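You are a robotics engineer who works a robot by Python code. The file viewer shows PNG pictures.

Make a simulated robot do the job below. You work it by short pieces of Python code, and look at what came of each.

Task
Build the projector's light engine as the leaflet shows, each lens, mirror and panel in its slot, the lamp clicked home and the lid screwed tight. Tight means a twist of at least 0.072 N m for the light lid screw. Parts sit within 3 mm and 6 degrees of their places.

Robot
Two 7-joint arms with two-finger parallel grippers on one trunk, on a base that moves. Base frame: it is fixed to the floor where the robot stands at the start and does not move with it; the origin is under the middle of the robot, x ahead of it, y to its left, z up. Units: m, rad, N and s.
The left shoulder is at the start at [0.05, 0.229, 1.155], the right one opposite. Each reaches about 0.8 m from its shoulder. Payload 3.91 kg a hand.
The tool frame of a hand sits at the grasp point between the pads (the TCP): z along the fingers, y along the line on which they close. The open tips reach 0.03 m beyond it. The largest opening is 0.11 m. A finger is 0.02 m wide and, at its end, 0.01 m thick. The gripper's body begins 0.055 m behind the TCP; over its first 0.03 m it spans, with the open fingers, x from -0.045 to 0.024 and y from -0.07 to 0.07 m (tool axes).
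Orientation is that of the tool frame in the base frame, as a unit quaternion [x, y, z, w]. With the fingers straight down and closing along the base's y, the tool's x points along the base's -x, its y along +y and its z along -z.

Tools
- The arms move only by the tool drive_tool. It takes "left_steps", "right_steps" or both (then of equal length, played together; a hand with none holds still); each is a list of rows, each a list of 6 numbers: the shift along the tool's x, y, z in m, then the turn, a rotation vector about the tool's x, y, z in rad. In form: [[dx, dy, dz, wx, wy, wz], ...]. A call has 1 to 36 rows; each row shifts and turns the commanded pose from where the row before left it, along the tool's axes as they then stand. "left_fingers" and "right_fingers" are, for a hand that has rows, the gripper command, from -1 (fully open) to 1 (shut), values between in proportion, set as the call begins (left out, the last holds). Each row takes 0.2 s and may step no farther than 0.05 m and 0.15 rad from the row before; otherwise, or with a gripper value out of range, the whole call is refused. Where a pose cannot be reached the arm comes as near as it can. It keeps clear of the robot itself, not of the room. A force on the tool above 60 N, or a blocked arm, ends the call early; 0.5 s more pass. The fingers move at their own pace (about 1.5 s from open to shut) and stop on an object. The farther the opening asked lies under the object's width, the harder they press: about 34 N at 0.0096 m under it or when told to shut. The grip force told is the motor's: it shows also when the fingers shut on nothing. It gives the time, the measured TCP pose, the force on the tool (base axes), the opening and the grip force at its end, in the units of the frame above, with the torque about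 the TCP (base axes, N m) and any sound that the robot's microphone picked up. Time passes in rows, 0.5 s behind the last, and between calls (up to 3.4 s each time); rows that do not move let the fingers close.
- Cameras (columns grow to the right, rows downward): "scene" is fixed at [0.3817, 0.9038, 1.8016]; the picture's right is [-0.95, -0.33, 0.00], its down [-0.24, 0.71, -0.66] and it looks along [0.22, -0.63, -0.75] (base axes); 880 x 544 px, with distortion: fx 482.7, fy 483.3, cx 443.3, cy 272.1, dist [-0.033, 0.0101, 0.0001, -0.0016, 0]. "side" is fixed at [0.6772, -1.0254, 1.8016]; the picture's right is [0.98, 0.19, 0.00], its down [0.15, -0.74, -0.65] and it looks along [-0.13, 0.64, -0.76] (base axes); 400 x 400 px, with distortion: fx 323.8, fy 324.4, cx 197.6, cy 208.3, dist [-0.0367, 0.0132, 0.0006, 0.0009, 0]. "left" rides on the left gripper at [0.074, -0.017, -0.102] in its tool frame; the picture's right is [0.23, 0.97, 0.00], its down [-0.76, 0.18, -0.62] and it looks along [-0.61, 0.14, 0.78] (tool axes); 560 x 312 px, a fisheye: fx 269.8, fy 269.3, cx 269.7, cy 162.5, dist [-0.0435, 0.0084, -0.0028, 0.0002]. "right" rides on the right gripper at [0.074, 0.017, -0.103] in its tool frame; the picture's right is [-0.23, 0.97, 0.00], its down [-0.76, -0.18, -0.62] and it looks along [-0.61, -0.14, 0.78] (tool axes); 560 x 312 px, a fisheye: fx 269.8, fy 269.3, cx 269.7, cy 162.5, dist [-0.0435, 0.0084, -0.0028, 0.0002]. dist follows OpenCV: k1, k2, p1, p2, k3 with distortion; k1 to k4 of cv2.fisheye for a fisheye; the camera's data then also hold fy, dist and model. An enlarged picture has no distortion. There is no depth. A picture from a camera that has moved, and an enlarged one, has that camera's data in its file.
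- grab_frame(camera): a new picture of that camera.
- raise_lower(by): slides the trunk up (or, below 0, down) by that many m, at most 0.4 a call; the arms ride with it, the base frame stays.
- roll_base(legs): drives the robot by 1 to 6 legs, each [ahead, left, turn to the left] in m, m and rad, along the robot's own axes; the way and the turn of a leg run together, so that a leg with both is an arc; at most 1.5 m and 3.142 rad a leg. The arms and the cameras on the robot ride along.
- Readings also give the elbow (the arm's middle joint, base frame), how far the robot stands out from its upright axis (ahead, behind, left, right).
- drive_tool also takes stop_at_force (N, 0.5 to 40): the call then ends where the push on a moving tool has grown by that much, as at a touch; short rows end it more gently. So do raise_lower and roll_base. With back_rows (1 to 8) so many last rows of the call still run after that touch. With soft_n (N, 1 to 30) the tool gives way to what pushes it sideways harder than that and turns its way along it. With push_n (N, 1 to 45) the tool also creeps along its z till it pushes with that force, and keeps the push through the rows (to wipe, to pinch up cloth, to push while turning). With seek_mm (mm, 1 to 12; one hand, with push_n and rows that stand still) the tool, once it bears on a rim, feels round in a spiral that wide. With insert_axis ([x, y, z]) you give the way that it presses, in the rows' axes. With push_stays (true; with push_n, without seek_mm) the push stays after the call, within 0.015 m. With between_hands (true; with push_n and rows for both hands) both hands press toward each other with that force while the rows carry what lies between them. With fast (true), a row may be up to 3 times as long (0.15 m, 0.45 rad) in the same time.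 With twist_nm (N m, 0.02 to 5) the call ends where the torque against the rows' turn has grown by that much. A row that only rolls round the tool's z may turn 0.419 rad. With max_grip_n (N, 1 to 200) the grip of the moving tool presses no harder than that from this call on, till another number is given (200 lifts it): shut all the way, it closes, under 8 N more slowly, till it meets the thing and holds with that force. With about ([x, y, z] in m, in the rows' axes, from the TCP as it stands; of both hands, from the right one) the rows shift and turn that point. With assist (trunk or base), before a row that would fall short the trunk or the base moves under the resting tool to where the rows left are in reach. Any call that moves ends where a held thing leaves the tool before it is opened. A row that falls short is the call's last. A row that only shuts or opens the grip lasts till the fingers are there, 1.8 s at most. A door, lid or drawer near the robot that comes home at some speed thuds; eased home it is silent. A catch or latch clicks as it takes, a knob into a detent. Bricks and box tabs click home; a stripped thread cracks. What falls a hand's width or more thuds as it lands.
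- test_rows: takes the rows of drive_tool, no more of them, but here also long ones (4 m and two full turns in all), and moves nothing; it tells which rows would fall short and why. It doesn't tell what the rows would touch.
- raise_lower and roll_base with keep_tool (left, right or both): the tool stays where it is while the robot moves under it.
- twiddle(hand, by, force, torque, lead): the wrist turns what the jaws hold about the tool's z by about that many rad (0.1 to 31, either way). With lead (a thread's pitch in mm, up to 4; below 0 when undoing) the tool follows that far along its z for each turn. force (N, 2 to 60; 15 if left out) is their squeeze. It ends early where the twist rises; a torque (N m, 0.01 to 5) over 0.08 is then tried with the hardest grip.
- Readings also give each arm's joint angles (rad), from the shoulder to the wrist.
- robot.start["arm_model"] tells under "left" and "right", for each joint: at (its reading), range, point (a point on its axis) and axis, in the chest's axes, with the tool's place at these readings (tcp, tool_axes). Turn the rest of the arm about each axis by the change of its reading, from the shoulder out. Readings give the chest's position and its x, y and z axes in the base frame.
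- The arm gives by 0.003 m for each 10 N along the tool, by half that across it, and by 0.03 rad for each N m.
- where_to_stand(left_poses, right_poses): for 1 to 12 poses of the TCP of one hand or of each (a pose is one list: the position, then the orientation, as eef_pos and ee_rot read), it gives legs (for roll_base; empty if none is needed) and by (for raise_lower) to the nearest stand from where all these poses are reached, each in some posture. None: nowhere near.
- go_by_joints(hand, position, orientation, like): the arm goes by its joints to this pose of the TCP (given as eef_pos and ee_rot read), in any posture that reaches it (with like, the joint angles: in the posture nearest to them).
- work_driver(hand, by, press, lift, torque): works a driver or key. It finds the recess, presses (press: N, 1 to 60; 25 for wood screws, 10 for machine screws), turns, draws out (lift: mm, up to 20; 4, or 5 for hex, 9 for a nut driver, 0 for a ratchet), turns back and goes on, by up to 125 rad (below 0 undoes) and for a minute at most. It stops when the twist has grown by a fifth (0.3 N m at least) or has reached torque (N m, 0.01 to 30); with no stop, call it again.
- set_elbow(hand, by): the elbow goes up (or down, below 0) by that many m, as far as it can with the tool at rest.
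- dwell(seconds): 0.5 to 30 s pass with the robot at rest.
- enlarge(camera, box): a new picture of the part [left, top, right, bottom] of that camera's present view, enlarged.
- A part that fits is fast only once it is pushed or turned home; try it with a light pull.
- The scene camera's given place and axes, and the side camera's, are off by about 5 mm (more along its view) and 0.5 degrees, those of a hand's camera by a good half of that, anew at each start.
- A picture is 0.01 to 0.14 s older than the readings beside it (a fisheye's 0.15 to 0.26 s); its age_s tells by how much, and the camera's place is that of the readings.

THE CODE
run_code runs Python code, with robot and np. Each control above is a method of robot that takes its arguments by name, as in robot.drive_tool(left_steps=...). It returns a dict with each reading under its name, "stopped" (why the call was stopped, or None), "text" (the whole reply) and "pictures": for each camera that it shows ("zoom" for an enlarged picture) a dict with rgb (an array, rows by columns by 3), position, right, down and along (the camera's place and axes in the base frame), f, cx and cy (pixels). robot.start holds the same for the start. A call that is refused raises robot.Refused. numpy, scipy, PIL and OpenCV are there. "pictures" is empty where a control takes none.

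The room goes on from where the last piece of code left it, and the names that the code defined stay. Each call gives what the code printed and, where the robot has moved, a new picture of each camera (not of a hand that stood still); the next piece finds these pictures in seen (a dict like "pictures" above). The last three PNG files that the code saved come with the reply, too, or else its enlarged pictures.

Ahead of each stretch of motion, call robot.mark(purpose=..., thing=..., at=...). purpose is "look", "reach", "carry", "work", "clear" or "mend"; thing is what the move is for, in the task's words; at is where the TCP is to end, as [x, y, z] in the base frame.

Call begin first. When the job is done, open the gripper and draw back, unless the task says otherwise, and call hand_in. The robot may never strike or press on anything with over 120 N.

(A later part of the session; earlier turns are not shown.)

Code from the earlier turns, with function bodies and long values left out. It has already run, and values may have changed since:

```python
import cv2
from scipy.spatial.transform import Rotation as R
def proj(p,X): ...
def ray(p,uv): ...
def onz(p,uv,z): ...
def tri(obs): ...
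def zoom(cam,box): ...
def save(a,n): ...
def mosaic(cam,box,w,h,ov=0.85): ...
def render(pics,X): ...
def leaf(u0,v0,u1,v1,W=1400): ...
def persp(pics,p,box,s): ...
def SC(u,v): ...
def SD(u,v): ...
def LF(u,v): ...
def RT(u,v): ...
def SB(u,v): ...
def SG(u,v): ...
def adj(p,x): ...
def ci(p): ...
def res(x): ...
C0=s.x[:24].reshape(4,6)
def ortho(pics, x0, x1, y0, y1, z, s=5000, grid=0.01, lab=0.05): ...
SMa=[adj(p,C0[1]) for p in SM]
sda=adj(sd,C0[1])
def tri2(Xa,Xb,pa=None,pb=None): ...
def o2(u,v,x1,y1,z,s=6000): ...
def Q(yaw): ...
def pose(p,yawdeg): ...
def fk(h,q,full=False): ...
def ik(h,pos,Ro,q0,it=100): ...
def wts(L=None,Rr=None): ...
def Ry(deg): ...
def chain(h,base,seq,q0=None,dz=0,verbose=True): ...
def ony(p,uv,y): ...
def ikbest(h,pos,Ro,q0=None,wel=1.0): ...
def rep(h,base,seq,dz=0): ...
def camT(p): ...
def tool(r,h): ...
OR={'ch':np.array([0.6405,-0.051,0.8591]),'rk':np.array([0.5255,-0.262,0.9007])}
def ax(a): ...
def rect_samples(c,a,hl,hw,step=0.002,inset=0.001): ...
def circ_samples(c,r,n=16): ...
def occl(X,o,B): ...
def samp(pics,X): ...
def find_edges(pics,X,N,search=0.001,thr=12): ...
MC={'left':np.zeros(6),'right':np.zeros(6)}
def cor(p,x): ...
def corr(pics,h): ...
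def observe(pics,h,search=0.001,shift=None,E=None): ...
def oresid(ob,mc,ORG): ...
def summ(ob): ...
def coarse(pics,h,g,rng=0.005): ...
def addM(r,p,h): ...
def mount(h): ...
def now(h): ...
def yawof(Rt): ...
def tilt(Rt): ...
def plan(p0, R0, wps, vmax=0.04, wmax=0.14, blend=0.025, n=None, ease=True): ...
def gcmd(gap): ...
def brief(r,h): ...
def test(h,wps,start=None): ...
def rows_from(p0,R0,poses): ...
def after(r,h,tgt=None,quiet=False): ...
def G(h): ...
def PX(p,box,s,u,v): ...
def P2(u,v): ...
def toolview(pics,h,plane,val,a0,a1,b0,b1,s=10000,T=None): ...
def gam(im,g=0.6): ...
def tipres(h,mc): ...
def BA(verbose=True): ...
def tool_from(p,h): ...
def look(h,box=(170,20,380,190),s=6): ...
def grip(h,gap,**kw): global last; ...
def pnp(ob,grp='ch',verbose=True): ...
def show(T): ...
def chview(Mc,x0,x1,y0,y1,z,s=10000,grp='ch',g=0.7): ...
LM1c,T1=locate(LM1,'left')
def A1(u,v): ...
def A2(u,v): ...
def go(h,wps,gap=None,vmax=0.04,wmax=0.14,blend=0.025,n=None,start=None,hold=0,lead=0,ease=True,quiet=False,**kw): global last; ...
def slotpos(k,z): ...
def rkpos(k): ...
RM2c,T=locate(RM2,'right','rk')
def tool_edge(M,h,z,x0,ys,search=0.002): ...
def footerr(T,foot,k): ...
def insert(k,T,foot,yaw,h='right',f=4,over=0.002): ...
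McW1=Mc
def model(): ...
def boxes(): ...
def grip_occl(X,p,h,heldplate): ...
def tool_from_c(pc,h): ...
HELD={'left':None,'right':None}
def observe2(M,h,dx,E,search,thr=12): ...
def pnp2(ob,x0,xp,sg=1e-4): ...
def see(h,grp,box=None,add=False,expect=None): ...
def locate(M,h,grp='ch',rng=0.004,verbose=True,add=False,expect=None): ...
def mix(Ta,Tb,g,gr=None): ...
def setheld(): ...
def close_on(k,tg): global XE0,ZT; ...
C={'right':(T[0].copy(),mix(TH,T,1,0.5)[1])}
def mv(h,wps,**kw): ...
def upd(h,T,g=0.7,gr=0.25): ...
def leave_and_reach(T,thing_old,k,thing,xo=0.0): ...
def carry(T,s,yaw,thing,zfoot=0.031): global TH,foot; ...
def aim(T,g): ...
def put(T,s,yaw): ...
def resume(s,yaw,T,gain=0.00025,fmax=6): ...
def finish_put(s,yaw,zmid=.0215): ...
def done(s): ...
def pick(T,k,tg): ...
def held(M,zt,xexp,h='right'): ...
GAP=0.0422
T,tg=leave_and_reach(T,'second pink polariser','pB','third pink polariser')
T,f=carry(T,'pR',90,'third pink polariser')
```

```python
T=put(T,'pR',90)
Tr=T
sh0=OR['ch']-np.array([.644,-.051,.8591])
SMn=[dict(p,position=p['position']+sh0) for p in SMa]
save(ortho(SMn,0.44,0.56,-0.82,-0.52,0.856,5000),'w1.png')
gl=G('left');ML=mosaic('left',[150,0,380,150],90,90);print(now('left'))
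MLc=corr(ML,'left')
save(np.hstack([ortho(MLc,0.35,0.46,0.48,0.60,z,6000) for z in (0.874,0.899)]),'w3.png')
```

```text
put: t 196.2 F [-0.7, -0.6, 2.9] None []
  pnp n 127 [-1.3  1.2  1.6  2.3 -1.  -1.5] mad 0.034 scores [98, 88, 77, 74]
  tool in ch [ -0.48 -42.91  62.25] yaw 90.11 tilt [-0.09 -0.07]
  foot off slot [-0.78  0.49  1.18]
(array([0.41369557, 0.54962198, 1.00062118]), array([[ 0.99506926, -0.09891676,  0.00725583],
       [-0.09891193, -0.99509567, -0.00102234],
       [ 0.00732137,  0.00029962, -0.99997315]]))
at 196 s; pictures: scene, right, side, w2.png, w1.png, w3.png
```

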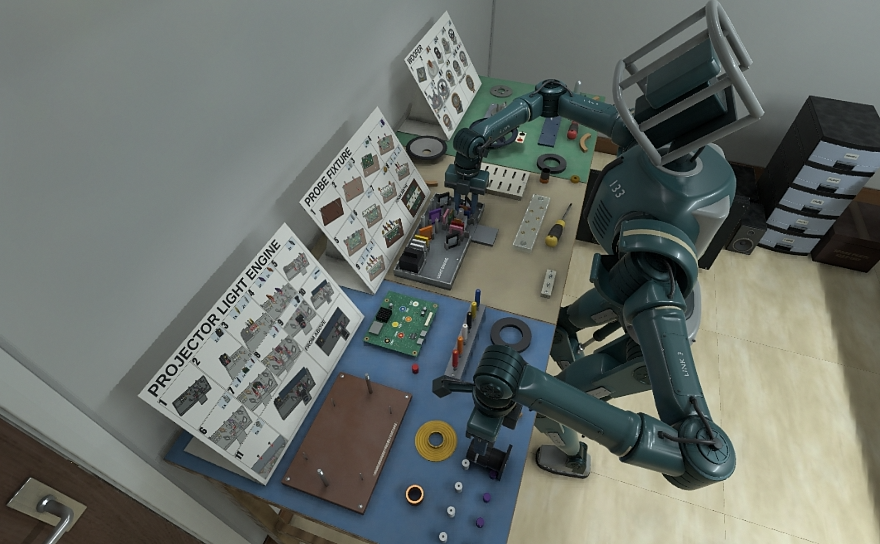

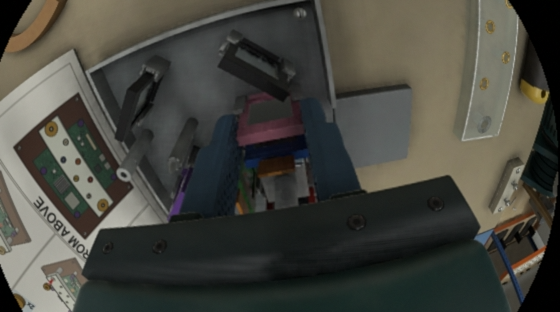

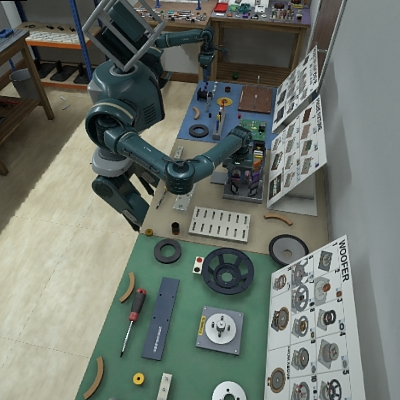

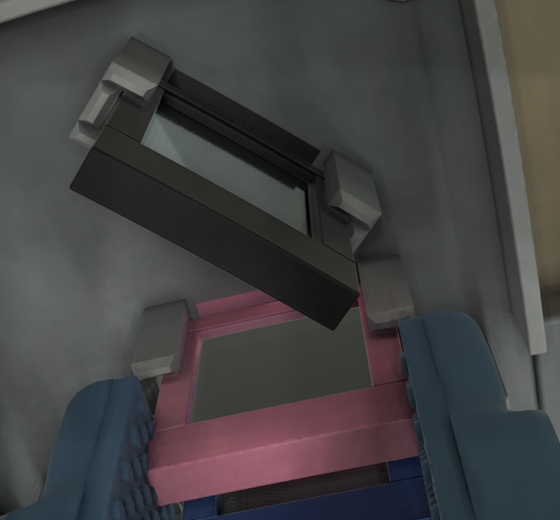

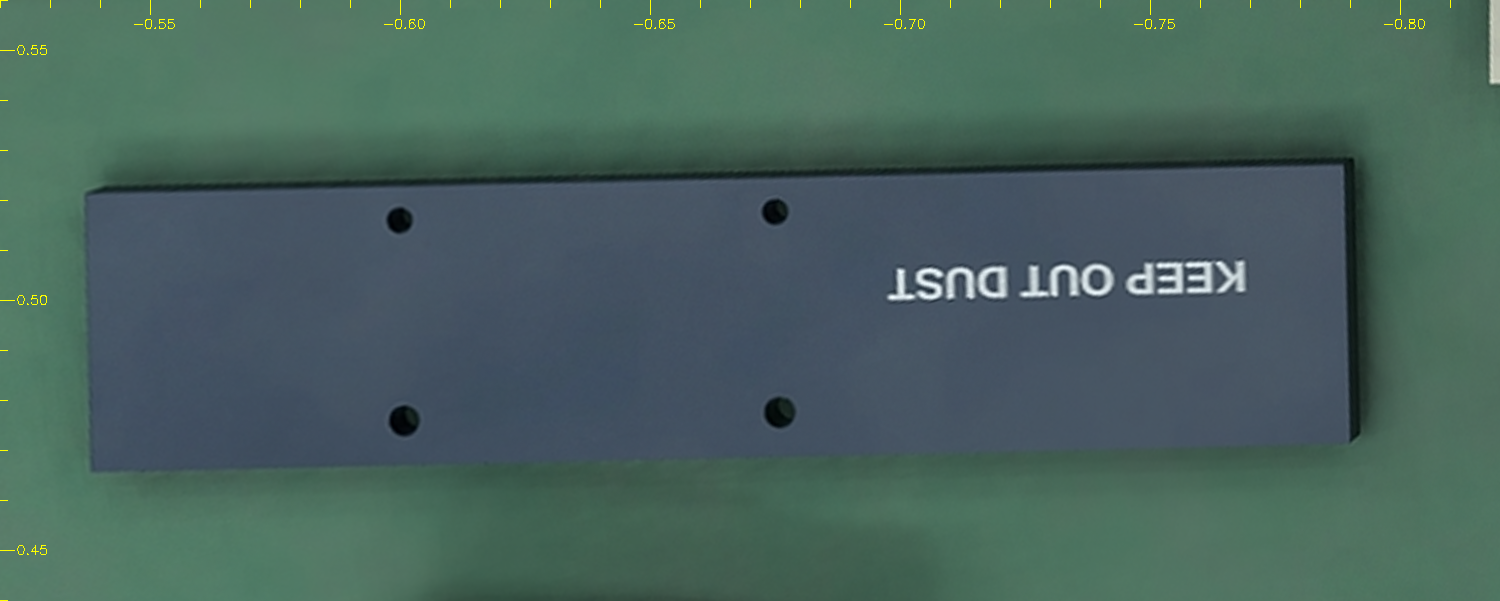

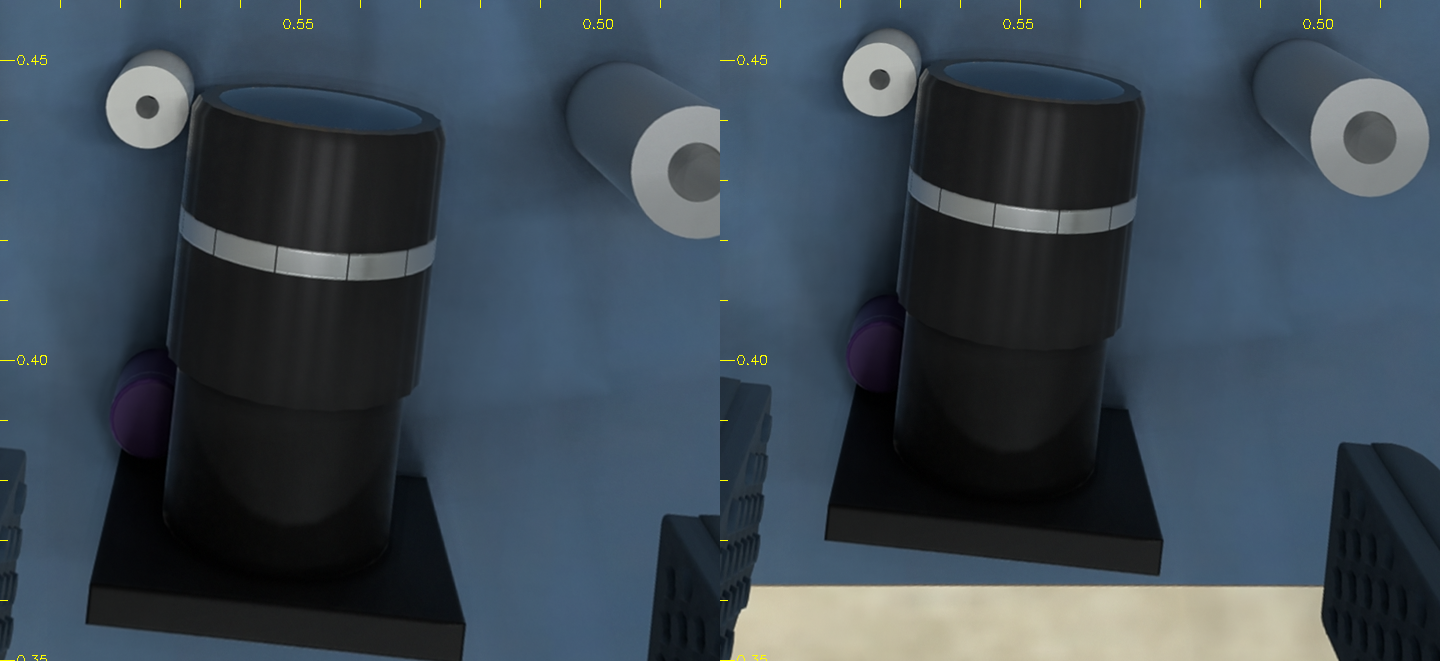

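```python
lid0=np.array([.4963,-.6635,.94]);Rl=Ry(271.35)
robot.mark(purpose='clear',thing='third pink polariser',at=[float(v) for v in Tr[0]])
r=robot.drive_tool(right_steps=[[0.]*6],right_fingers=gcmd(GAP))
p,Rc=C['right']
wps=[(np.array([p[0],p[1],.99]),Rc),((p+lid0)/2*[1,1,0]+[0,0,1.0],Ry(180)),(lid0+[0,0,.045],Rl),(lid0,Rl)]
test('right',wps+[(lid0-[0,0,.06],Rl),(lid0+[0,0,.08],Rl),([.6,-.35,1.03],Ry(180)),(OR['ch']+[.079,.025,.15],Ry(90)),(OR['ch']+[.079,.025,.078],Ry(90))],start=C['right'])
robot.mark(purpose='reach',thing='lid',at=[.4963,-.6635,.882])
mv('right',wps,vmax=0.042,blend=0.02,hold=1)
a=np.array([np.cos(np.radians(-5.9)),np.sin(np.radians(-5.9)),-.042])
Rg=Ry(174.1)@R.from_rotvec([0,-.042,0]).as_matrix();print(Rg[:,0])
axp=np.array([.369,.5544,.875])+a*.0445;tgl=axp-Rg[:,2]*.022;print(tgl)
robot.mark(purpose='reach',thing='projection lens',at=[float(v) for v in tgl])
C['left']=now('left')
mv('left',[(tgl-Rg[:,2]*.045,Rg)],gap=0.056,vmax=0.025,blend=0.01,hold=2)
ML=mosaic('left',[150,0,380,170],90,90)
save(np.hstack([gam(toolview(ML,'left','z',z,-.045,.045,-.05,.06,7000)) for z in (.067,.043)]),'w1.png')
```

```text
every row is in reach
right t 202.7 stopped None pos [0.4947, -0.6635, 0.9393] F [0.2, 0.0, 0.5] T [0.01, 0.02, -0.01] gap 0.0416 grip 0.0 q [1.321, 1.569, -1.415, 1.1, -1.525, 1.485, -2.065]
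    ["right joints allow a turn about the tool's z of: [5.061, -0.873]"]
   at [ 0.4954 -0.6641  0.9406] yaw -88.75 tilt [0.06 0.14] err mm [-0.86 -0.63  0.64] rot mrad [ 2.5 -1.1 -1.7]
[ 0.99382562 -0.10270189 -0.04198765]
[0.41418311 0.54973078 0.8951116 ]
left t 204.0 stopped None pos [0.4156, 0.5511, 0.9405] F [1.0, -0.4, 0.3] T [0.02, 0.01, 0.0] gap 0.0558 grip 0.1 q [1.794, 1.962, -1.803, 2.026, -1.656, 1.628, -0.023]
    ["left joints allow a turn about the tool's z of: [2.967, -2.967]"]
   at [0.4165 0.5493 0.9405] yaw 174.46 tilt [-2.55  0.08] err mm [ 0.48 -0.19  0.47] rot mrad [-2.7  2.7  6.3]
at 204 s; pictures: scene, right, left, side, w1.png
```

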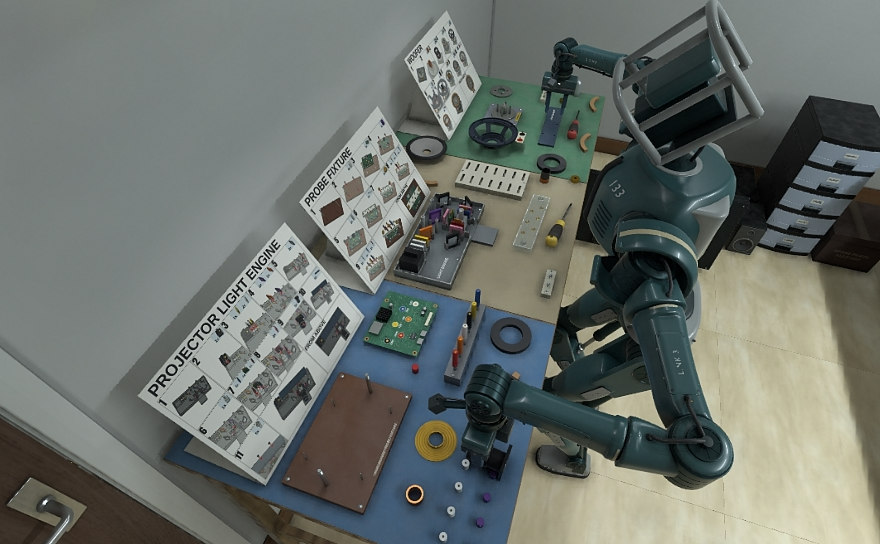

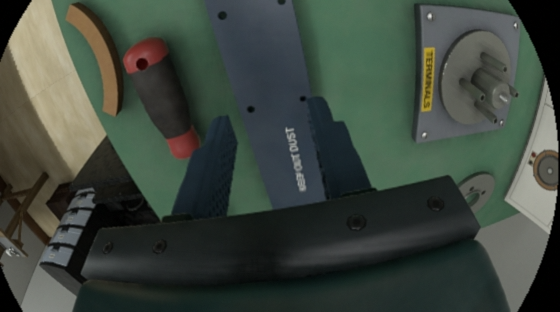

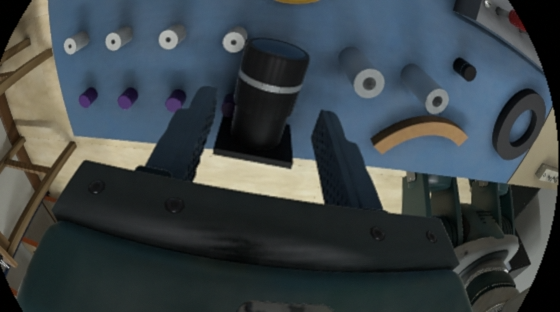

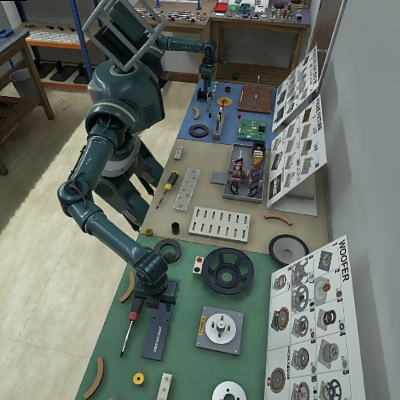

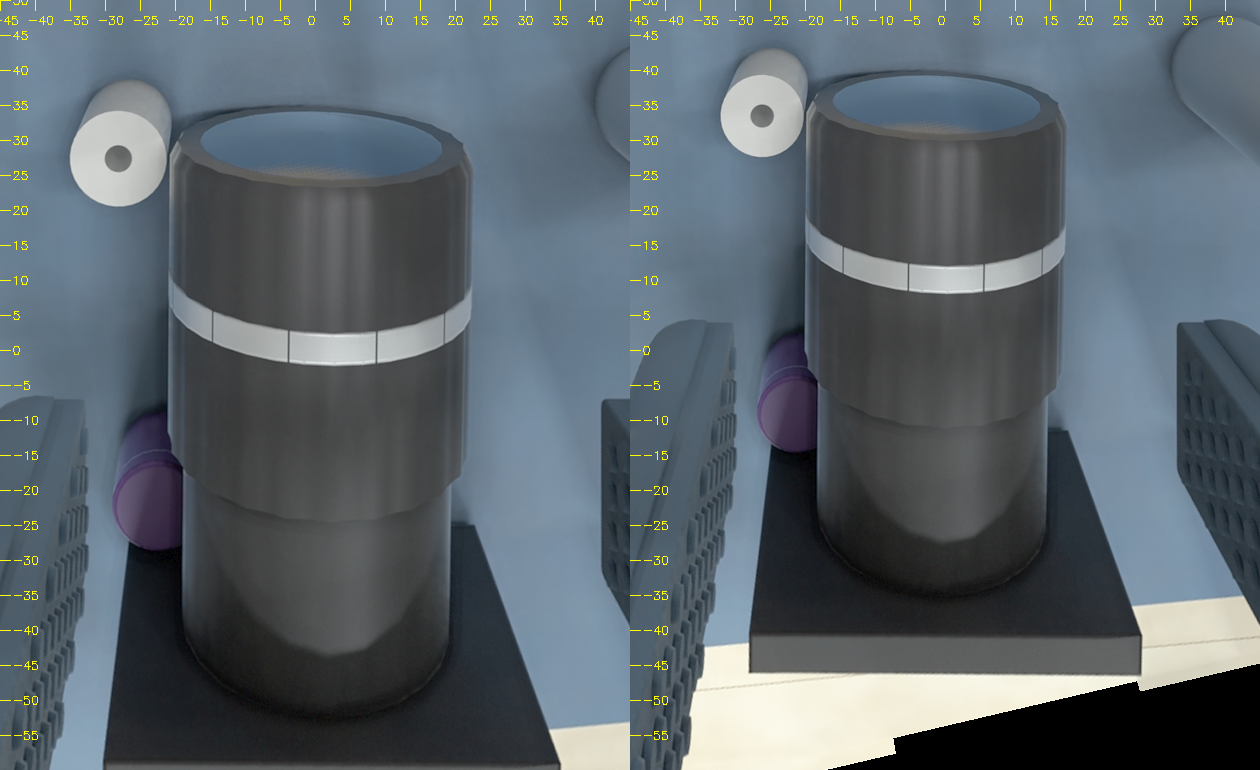

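```python
tgl2=tgl+Rg[:,1]*.0008
mv('left',[(tgl2,Rg)],vmax=0.02,blend=0.006,hold=2)
ML=mosaic('left',[150,0,380,170],90,90)
save(np.hstack([gam(toolview(ML,'left','z',z,-.045,.045,-.05,.06,7000)) for z in (.022,-.002)]),'w1.png')
```

```text
left t 205.1 stopped None pos [0.414, 0.5499, 0.8949] F [-0.2, -0.4, 0.7] T [0.01, 0.01, 0.01] gap 0.0558 grip 0.1 q [1.731, 1.948, -1.913, 2.007, -1.705, 1.464, -0.016]
    ["left joints allow a turn about the tool's z of: [2.967, -2.967]"]
   at [0.4141 0.5488 0.8963] yaw 174.44 tilt [-2.63  0.03] err mm [-0.04 -0.18  1.18] rot mrad [-3.6  4.2  5.9]
at 205 s; pictures: scene, left, side, w1.png
```

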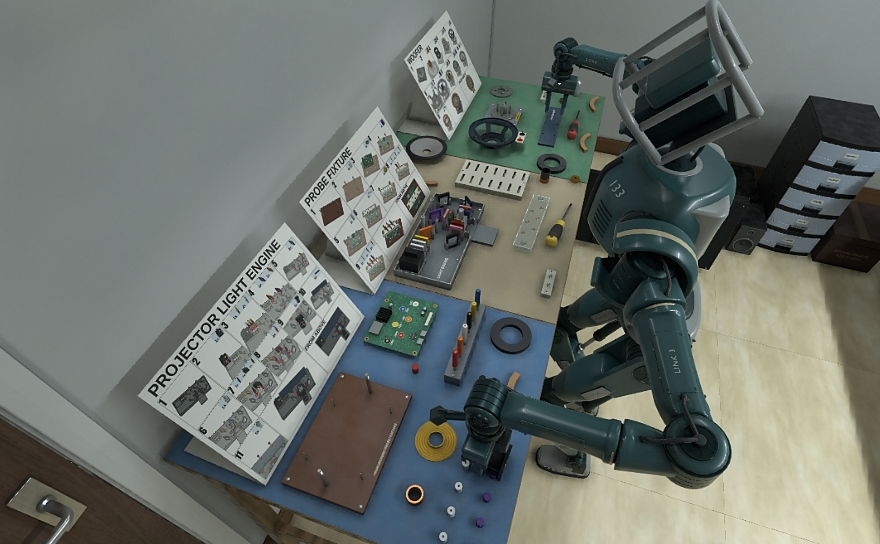

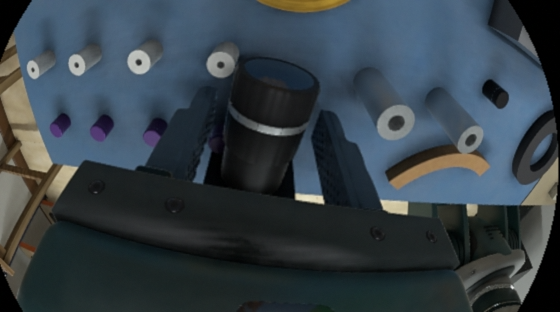

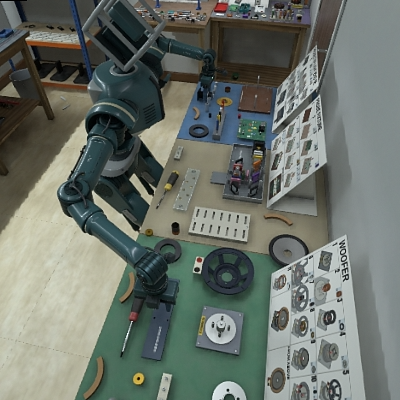

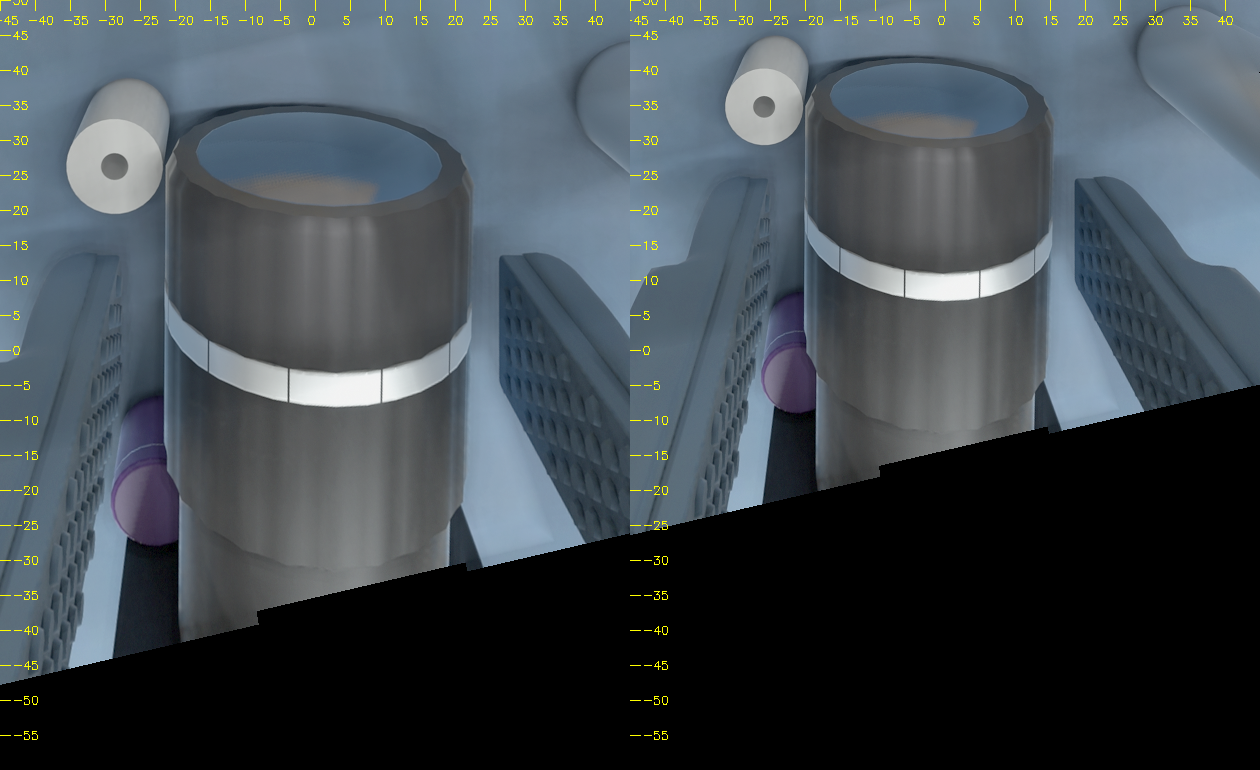

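```python
r=grip('left',0.0);assert 0.039<r['left_finger_gap']<0.045
o=OR['ch'];lfoot=np.array([-.0443,0,.045]);Rm=Ry(0)
lslot=o+[-.027,0,0]
THl=(lslot+[0,0,.034]-Rm@lfoot,Rm)
robot.mark(purpose='carry',thing='projection lens',at=[float(v) for v in lslot-Rm@lfoot])
p,Rc=C['left']
top=THl[0]*[1,1,0]+[0,0,1.0]
wps=[(p+[0,0,.115],Rc),((p+top)/2*[1,1,0]+[0,0,1.02],Ry(87)),(top+[-.012,0,0],Rm),(THl[0]+[-.004,0,0],Rm)]
test('left',wps,start=C['left'])
mv('left',wps,vmax=0.042,blend=0.025,hold=2)
HELD['left']=[(np.array([-.005,0,.021]),0,np.array([.04,.023,.023])),(np.array([-.0443,0,.021]),0,np.array([.004,.029,.025]))]
M,Mc,T=see('left','ch',box=[60,0,520,210],expect=C['left'][0])
save(persp(M,G('left'),[130,40,400,210],5),'w1.png')
```

```text
left t 206.2 stopped None pos [0.4139, 0.5499, 0.895] F [0.0, -0.2, 0.2] T [0.01, -0.01, -0.05] gap 0.0409 grip 34.1 q [1.731, 1.948, -1.913, 2.007, -1.705, 1.464, -0.017]
    ["left joints allow a turn about the tool's z of: [2.967, -2.967]"]
   at [0.4139 0.5487 0.8965] yaw 174.44 tilt [-2.6   0.03]
every row is in reach
left t 212.4 stopped None pos [0.5703, -0.0479, 0.9382] F [-0.2, -0.3, -0.4] T [0.0, -0.01, -0.02] gap 0.0409 grip 34.2 q [1.576, 0.033, -1.669, 1.536, -1.566, 1.475, -1.637]
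    ["left joints allow a turn about the tool's z of: [1.222, -4.712]"]
   at [ 0.5714 -0.0475  0.9368] yaw 0.07 tilt [0.22 0.06] err mm [-0.02  1.07 -1.85] rot mrad [ 1.  -3.8  1.2]
  pnp n 193 [-1.   1.8 -0.6  5.8  2.2  3.1] mad 0.040 scores [153, 152]
  tool in ch [-74.79   0.49  78.3 ] yaw 0.01 tilt [-0.15  0.19]
at 212 s; pictures: scene, left, side, w1.png
```

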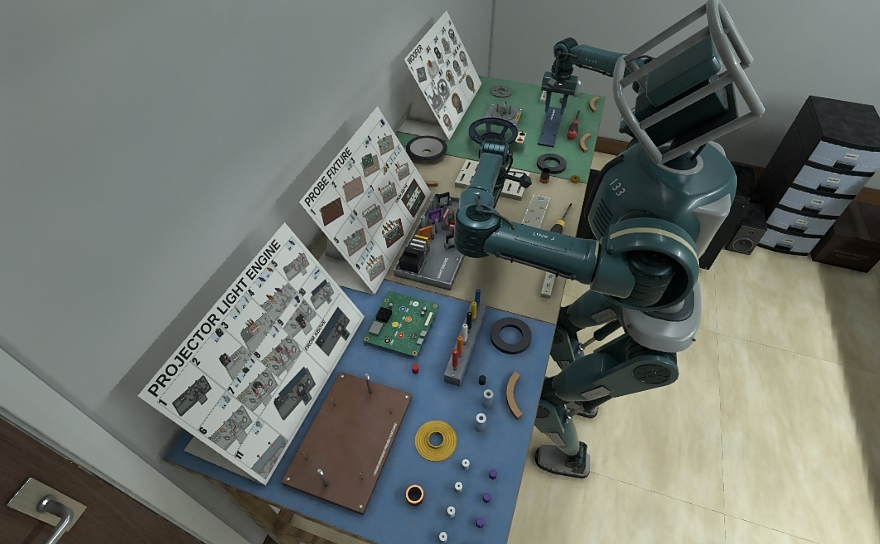

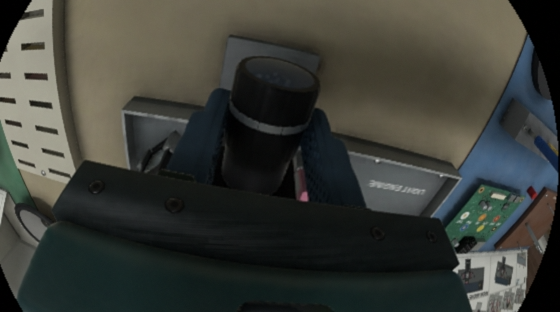

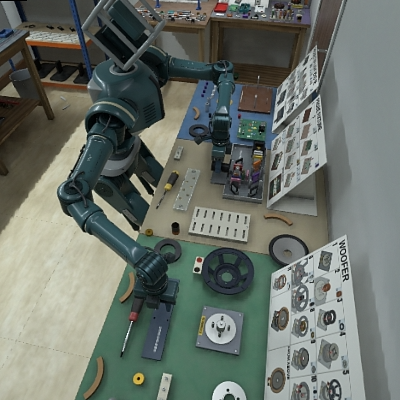

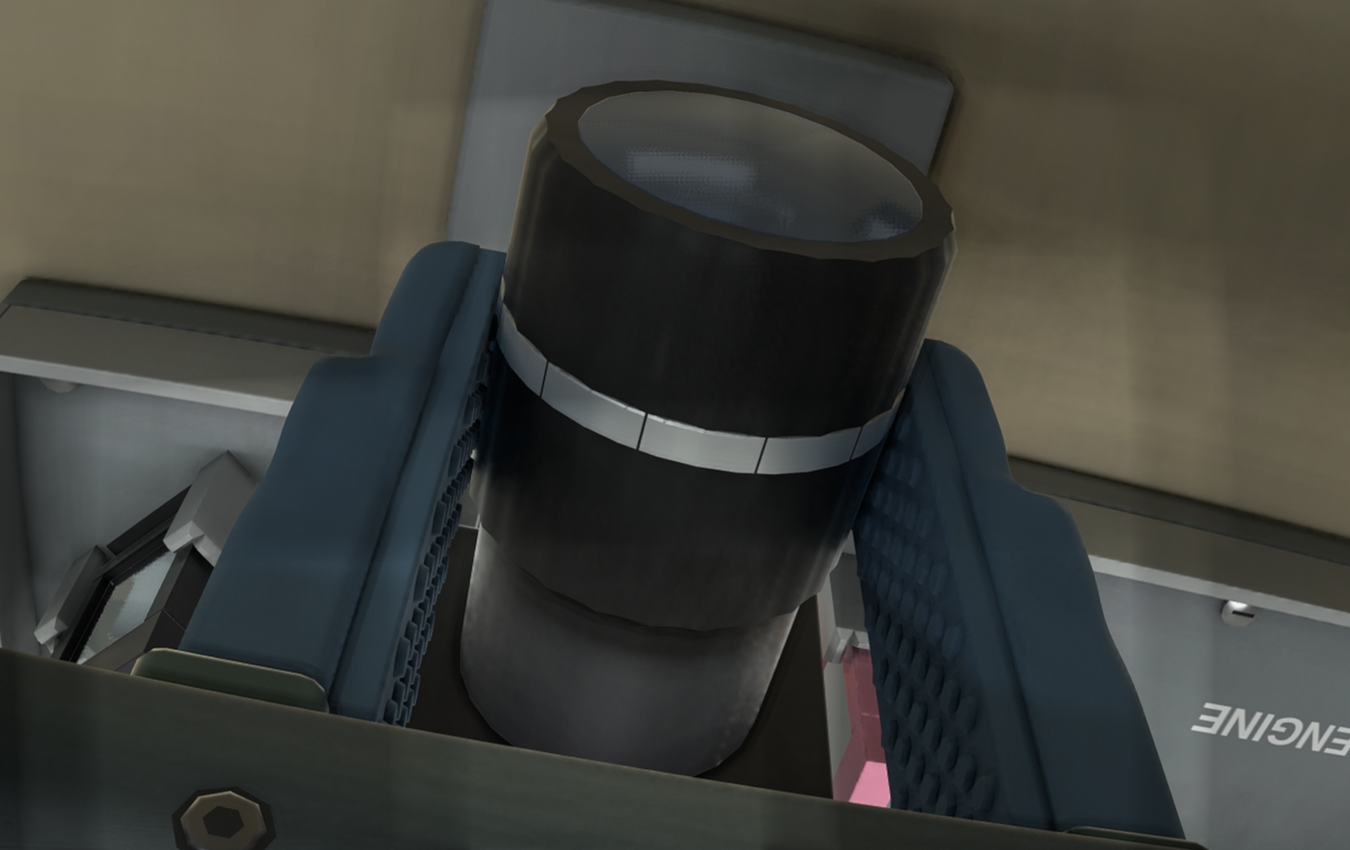

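```python
a=gam(toolview(M,'left','z',.045,-.035,.035,.03,.055,15000),.5)
b_=chview(LM1c,-.04,-.015,-.035,.035,0.0215,15000)
c_=chview(RM2c if False else McW1,-.04,-.015,-.035,.035,0.0215,15000)
save(np.vstack([a,b_]),'w1.png')
z=mosaic('side',[205,150,271,216],66,66);z=[dict(adj(p,C0[1])) for p in z]
save(gam(persp(z,sda,[210,155,255,200],22),.7),'w2.png')
```

```text
at 212 s; pictures: w1.png, w2.png
```

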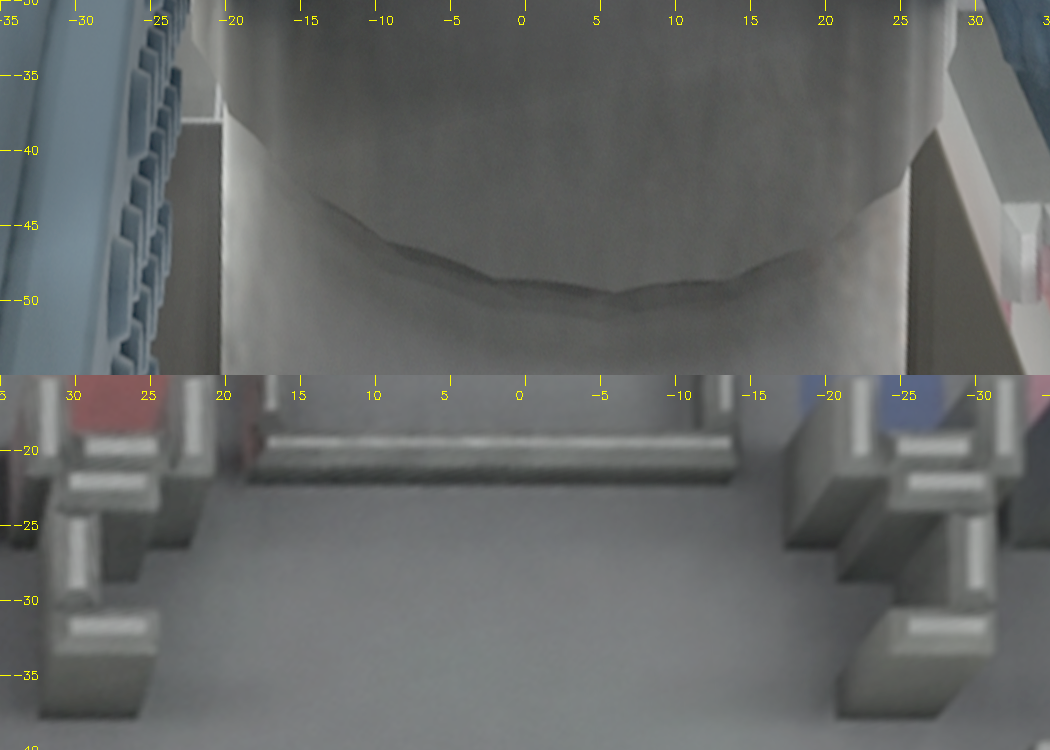

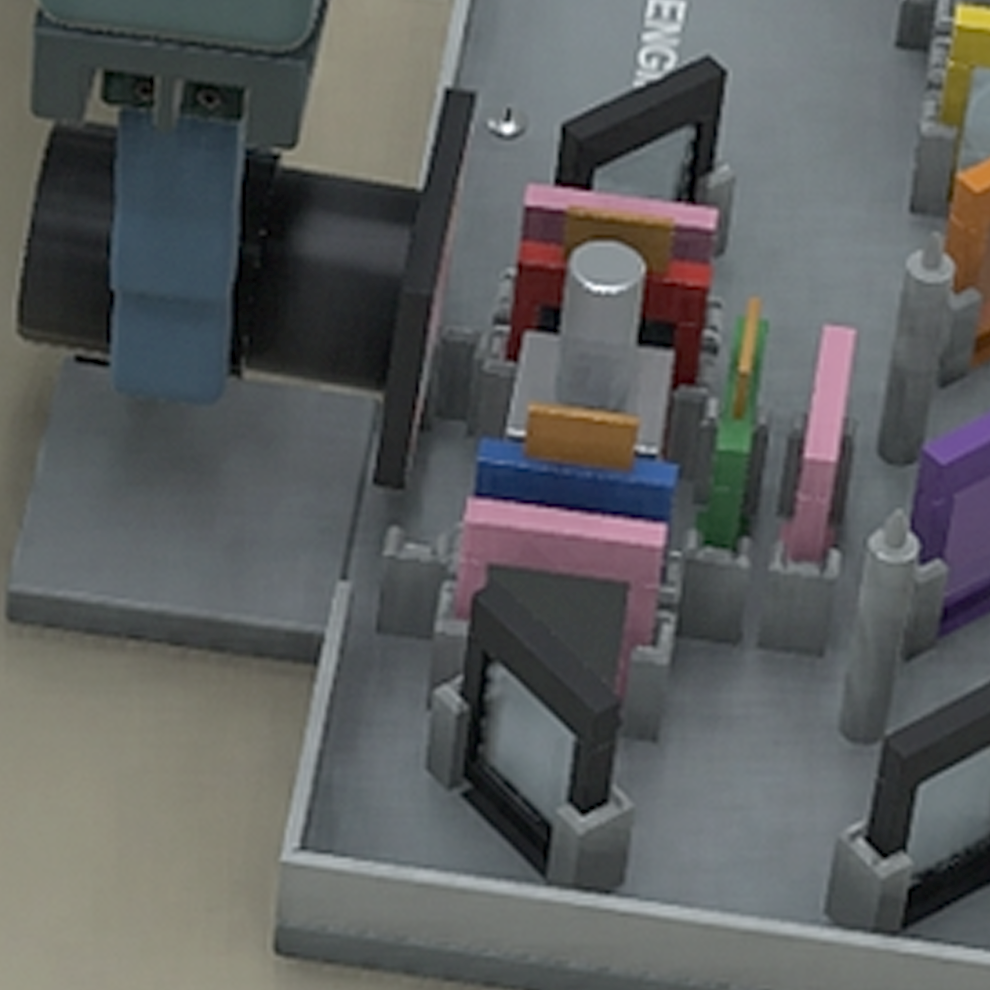

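```python
def locate_fixed(pics,x0=None):
    h='fx';MC[h]=np.zeros(6);E=[e for e in model() if e[0]=='ch']
    x=np.zeros(6) if x0 is None else x0
    for p in pics: p['g']=cv2.GaussianBlur(p['rgb'].astype(np.float32),(0,0),1.0)
    Xl=np.array([e[2] for e in E]);N=np.array([e[3] for e in E]);g=np.array([e[0] for e in E]);X=Xl+OR['ch'];B=boxes()
    vis=~(occl(X+N*.0006,pics[0]['position'],B)|occl(X-N*.0006,pics[0]['position'],B));X,Xl,N,g=X[vis],Xl[vis],N[vis],g[vis]
    for search,sg in ((.0015,4e-4),(.001,2e-4),(.0006,1.5e-4)):
        pc=[cor(p,x) for p in pics];d,ok,st=find_edges(pc,X,N,search,4)
        c,Rc=camT(pc[0]);ob=dict(h=h,T=camT(pics[0]),dirs=((X+d[:,None]*N-c)@Rc)[ok],Xl=Xl[ok],N=N[ok],g=g[ok])
        x=pnp2(ob,x,np.zeros(6),sg)
    print('fixed fit',ok.sum(),(x*1000).round(2),'mad %.3f'%(np.median(abs(oresid(ob,x,OR)))*1000));del MC[h]
    return [cor(p,x) for p in pics],x
def sidepics(box=(205,130,280,215)): return [dict(adj(p,C0[1]),position=adj(p,C0[1])['position']+sh0) for p in mosaic('side',list(box),66,66)]
SP,xs=locate_fixed(sidepics())
def vview(pics,y,x0,x1,z0,z1,s=10000,g=.6):
    Xx,Z=np.meshgrid(np.arange(x0,x1,1/s),np.arange(z1,z0,-1/s))
    im=gam(render(pics,OR['ch']+np.stack([Xx,np.full_like(Xx,y),Z],-1)),g).copy()
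    for x in np.arange(np.ceil(x0/.005)*.005,x1,.005):
        u=int(round((x-x0)*s));cv2.line(im,(u,0),(u,10),(255,255,0),1);cv2.putText(im,'%d'%round(x*1000),(u-10,24),0,0.4,(255,255,0),1)
    for z in np.arange(np.ceil(z0/.005)*.005,z1,.005):
        v=int(round((z1-z)*s));cv2.line(im,(0,v),(10,v),(255,255,0),1);cv2.putText(im,'%d'%round(z*1000),(12,v+4),0,0.4,(255,255,0),1)
    return im
save(vview(SP,-.0275,-.055,.005,0,.1),'w1.png')
```

```text
fixed fit 396 [-1.26  1.5  -0.74  0.41  0.92 -1.4 ] mad 0.190
at 212 s; pictures: w1.png
```

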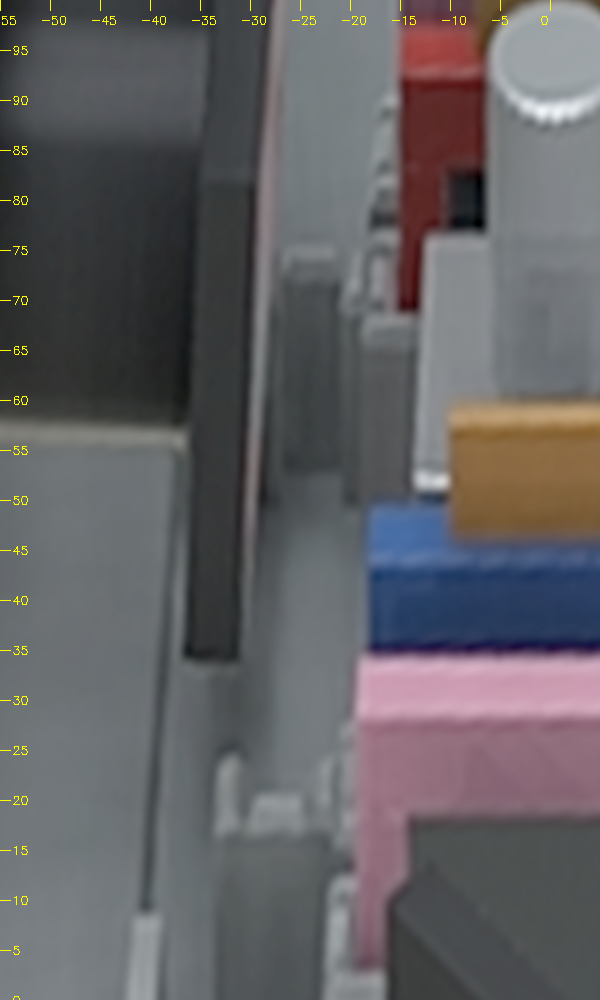

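```python
save(gam(toolview(M,'left','z',.021,-.03,.03,-.04,.04,12000),.5),'w1.png')
save(np.vstack([vview(SP,0.0,-.11,-.02,.02,.1,8000)]),'w2.png')
```

```text
at 212 s; pictures: w1.png, w2.png
```

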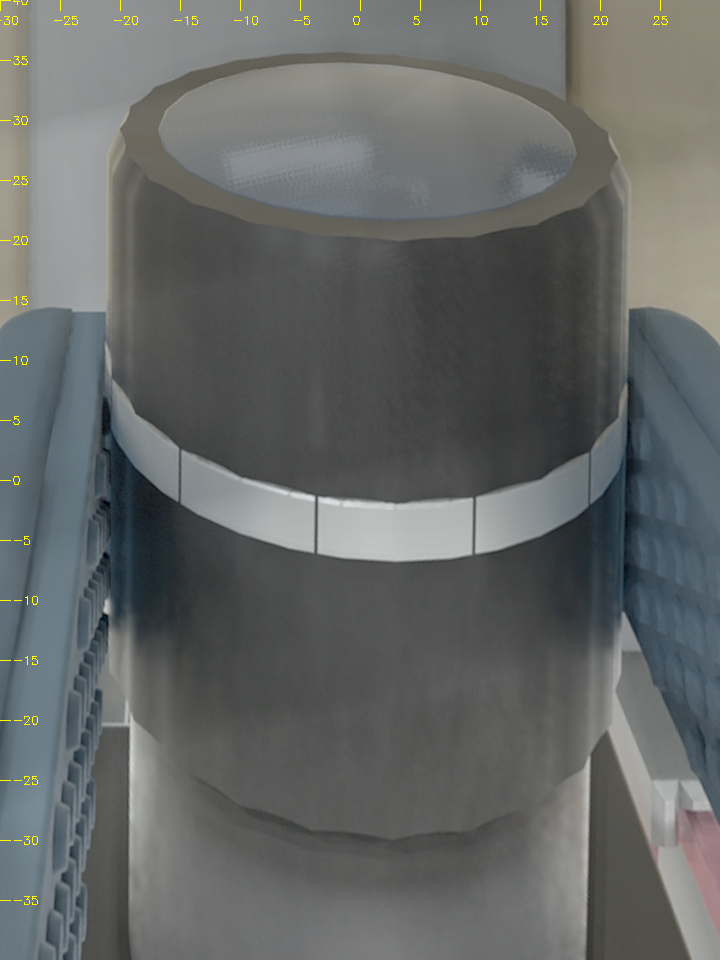

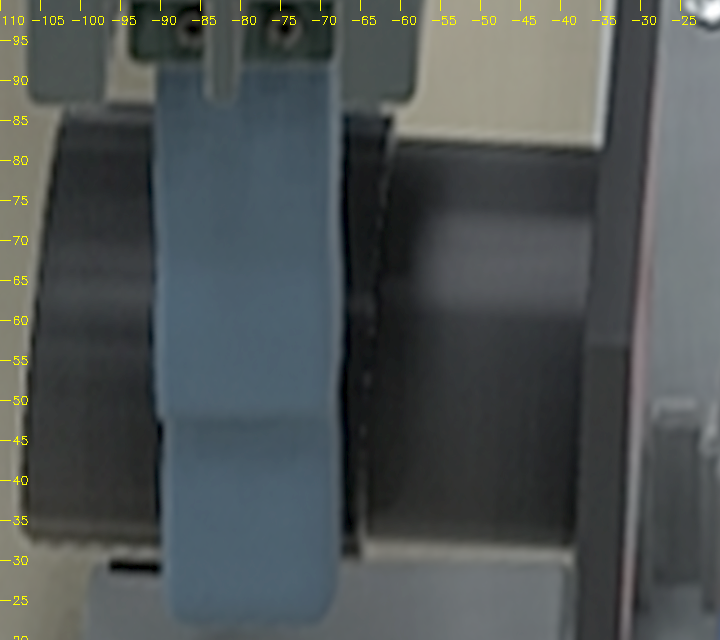

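```python
lfoot=np.array([-.0413,-.0007,.0443]);Rf=Ry(0.6)@R.from_rotvec([0,-.029,0]).as_matrix()
upd('left',T,0.8,0.4)
mv('left',[(lslot+[0,0,.0265]-Rf@lfoot,Rf)],n=3,ease=False,hold=2)
M,Mc,T=see('left','ch',box=[60,0,520,210],expect=C['left'][0]);print(((T[0]+T[1]@lfoot-lslot)*1000).round(2))
SP=[cor(p,xs) for p in sidepics((205,150,271,216))]
save(vview(SP,-.028,-.055,.005,0,.09),'w1.png')
```

```text
left t 213.5 stopped None pos [0.5775, -0.0486, 0.9296] F [0.0, 0.7, -0.5] T [-0.01, 0.01, -0.02] gap 0.0409 grip 33.3 q [1.566, 0.033, -1.686, 1.527, -1.6, 1.449, -1.632]
    ["left joints allow a turn about the tool's z of: [1.222, -4.712]"]
   at [ 0.5776 -0.0483  0.9283] yaw 0.60 tilt [ 1.67 -0.41] err mm [ 0.37  0.06 -0.95] rot mrad [-7.4 -0.2  0.1]
  pnp n 197 [-1.   2.3 -0.5  6.3  3.4  2.3] mad 0.040 scores [158, 158]
  tool in ch [-68.28  -0.01  69.98] yaw 0.63 tilt [ 1.27 -0.26]
[ 0.99 -0.46 26.61]
at 214 s; pictures: scene, left, side, w1.png
```

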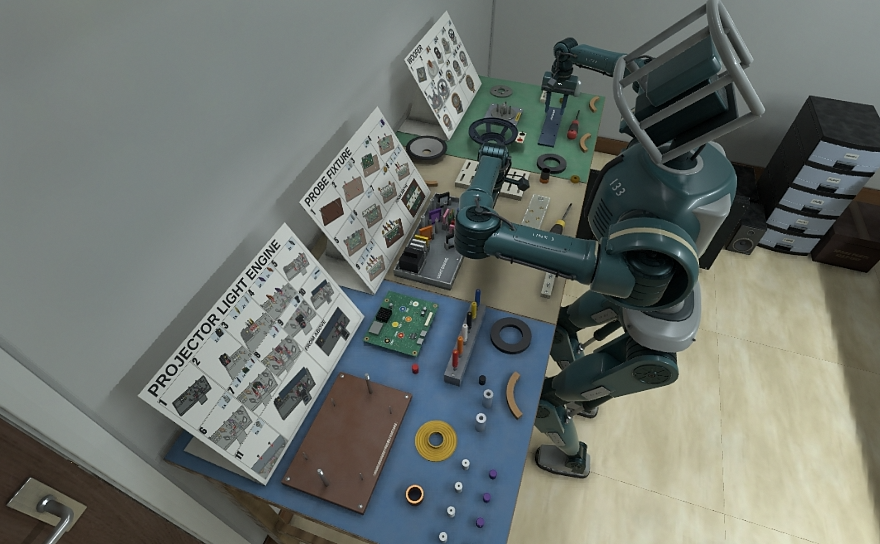

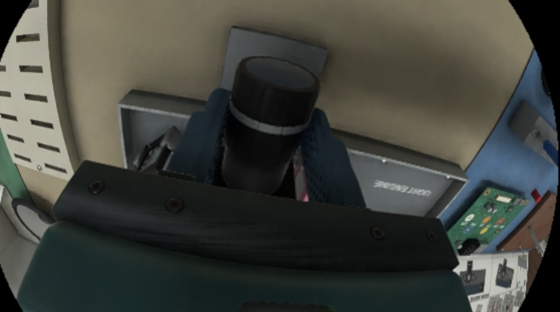

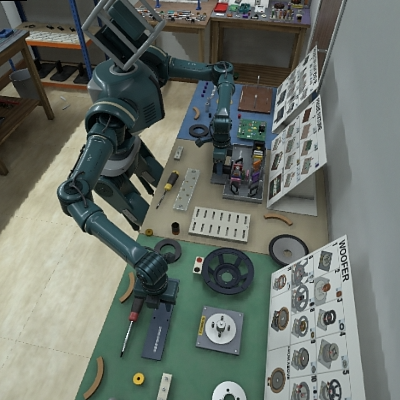

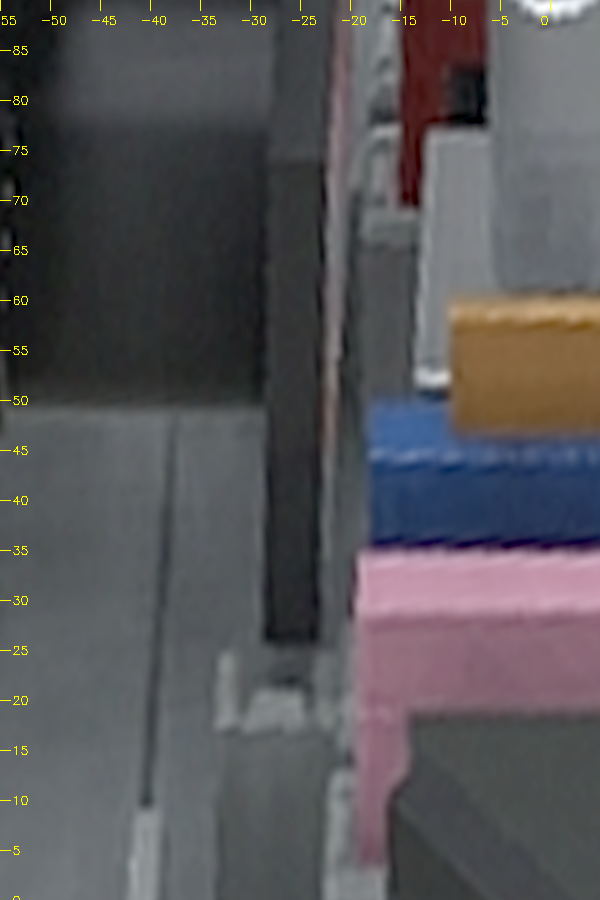

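```python
C['left']=(C['left'][0]+[.0009,-.00035,0],C['left'][1])
r=mv('left',[(lslot+[0,0,.0235]-Rf@lfoot,Rf),(lslot+[0,0,-.0015]-Rf@lfoot,Rf)],vmax=0.004,ease=False,stop_at_force=4.5,hold=2)
M,Mc,T=see('left','ch',box=[60,0,520,210]);print(((T[0]+T[1]@lfoot-lslot)*1000).round(2))
SP=[cor(p,xs) for p in sidepics((205,150,271,216))]
save(vview(SP,-.028,-.11,.005,-.01,.09,8000),'w1.png')
```

```text
left t 215.7 stopped stopped in row 8 (left hand): the force on the tool changed by as much as was asked; the commanded pose now lies on the row's line, as far along as the tool got pos [0.5761, -0.049, 0.9062] F [-0.9, 0.7, 0.4] T [0.01, -0.03, -0.06] gap 0.0409 grip 33.6 q [1.527, 0.028, -1.717, 1.52, -1.635, 1.414, -1.628]
    ["left joints allow a turn about the tool's z of: [1.222, -4.887]", "stopped in row 8 (left hand): the force on the tool changed by as much as was asked; the commanded pose now lies on the row's line, as far along as the tool got"]
   at [ 0.5774 -0.049   0.9051] yaw 0.55 tilt [ 1.7  -0.22] err mm [ 0.23 -0.68  3.84] rot mrad [-4.  -0.6 -0.9]
  pnp n 88 [ 0.1  0.7 -0.4  4.1  2.3  1. ] mad 0.060 scores [66, 65]
  tool in ch [-69.54  -0.04  45.88] yaw 0.59 tilt [ 1.44 -0.14]
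[-0.13 -0.42  2.63]
at 216 s; pictures: scene, left, side, w1.png
```

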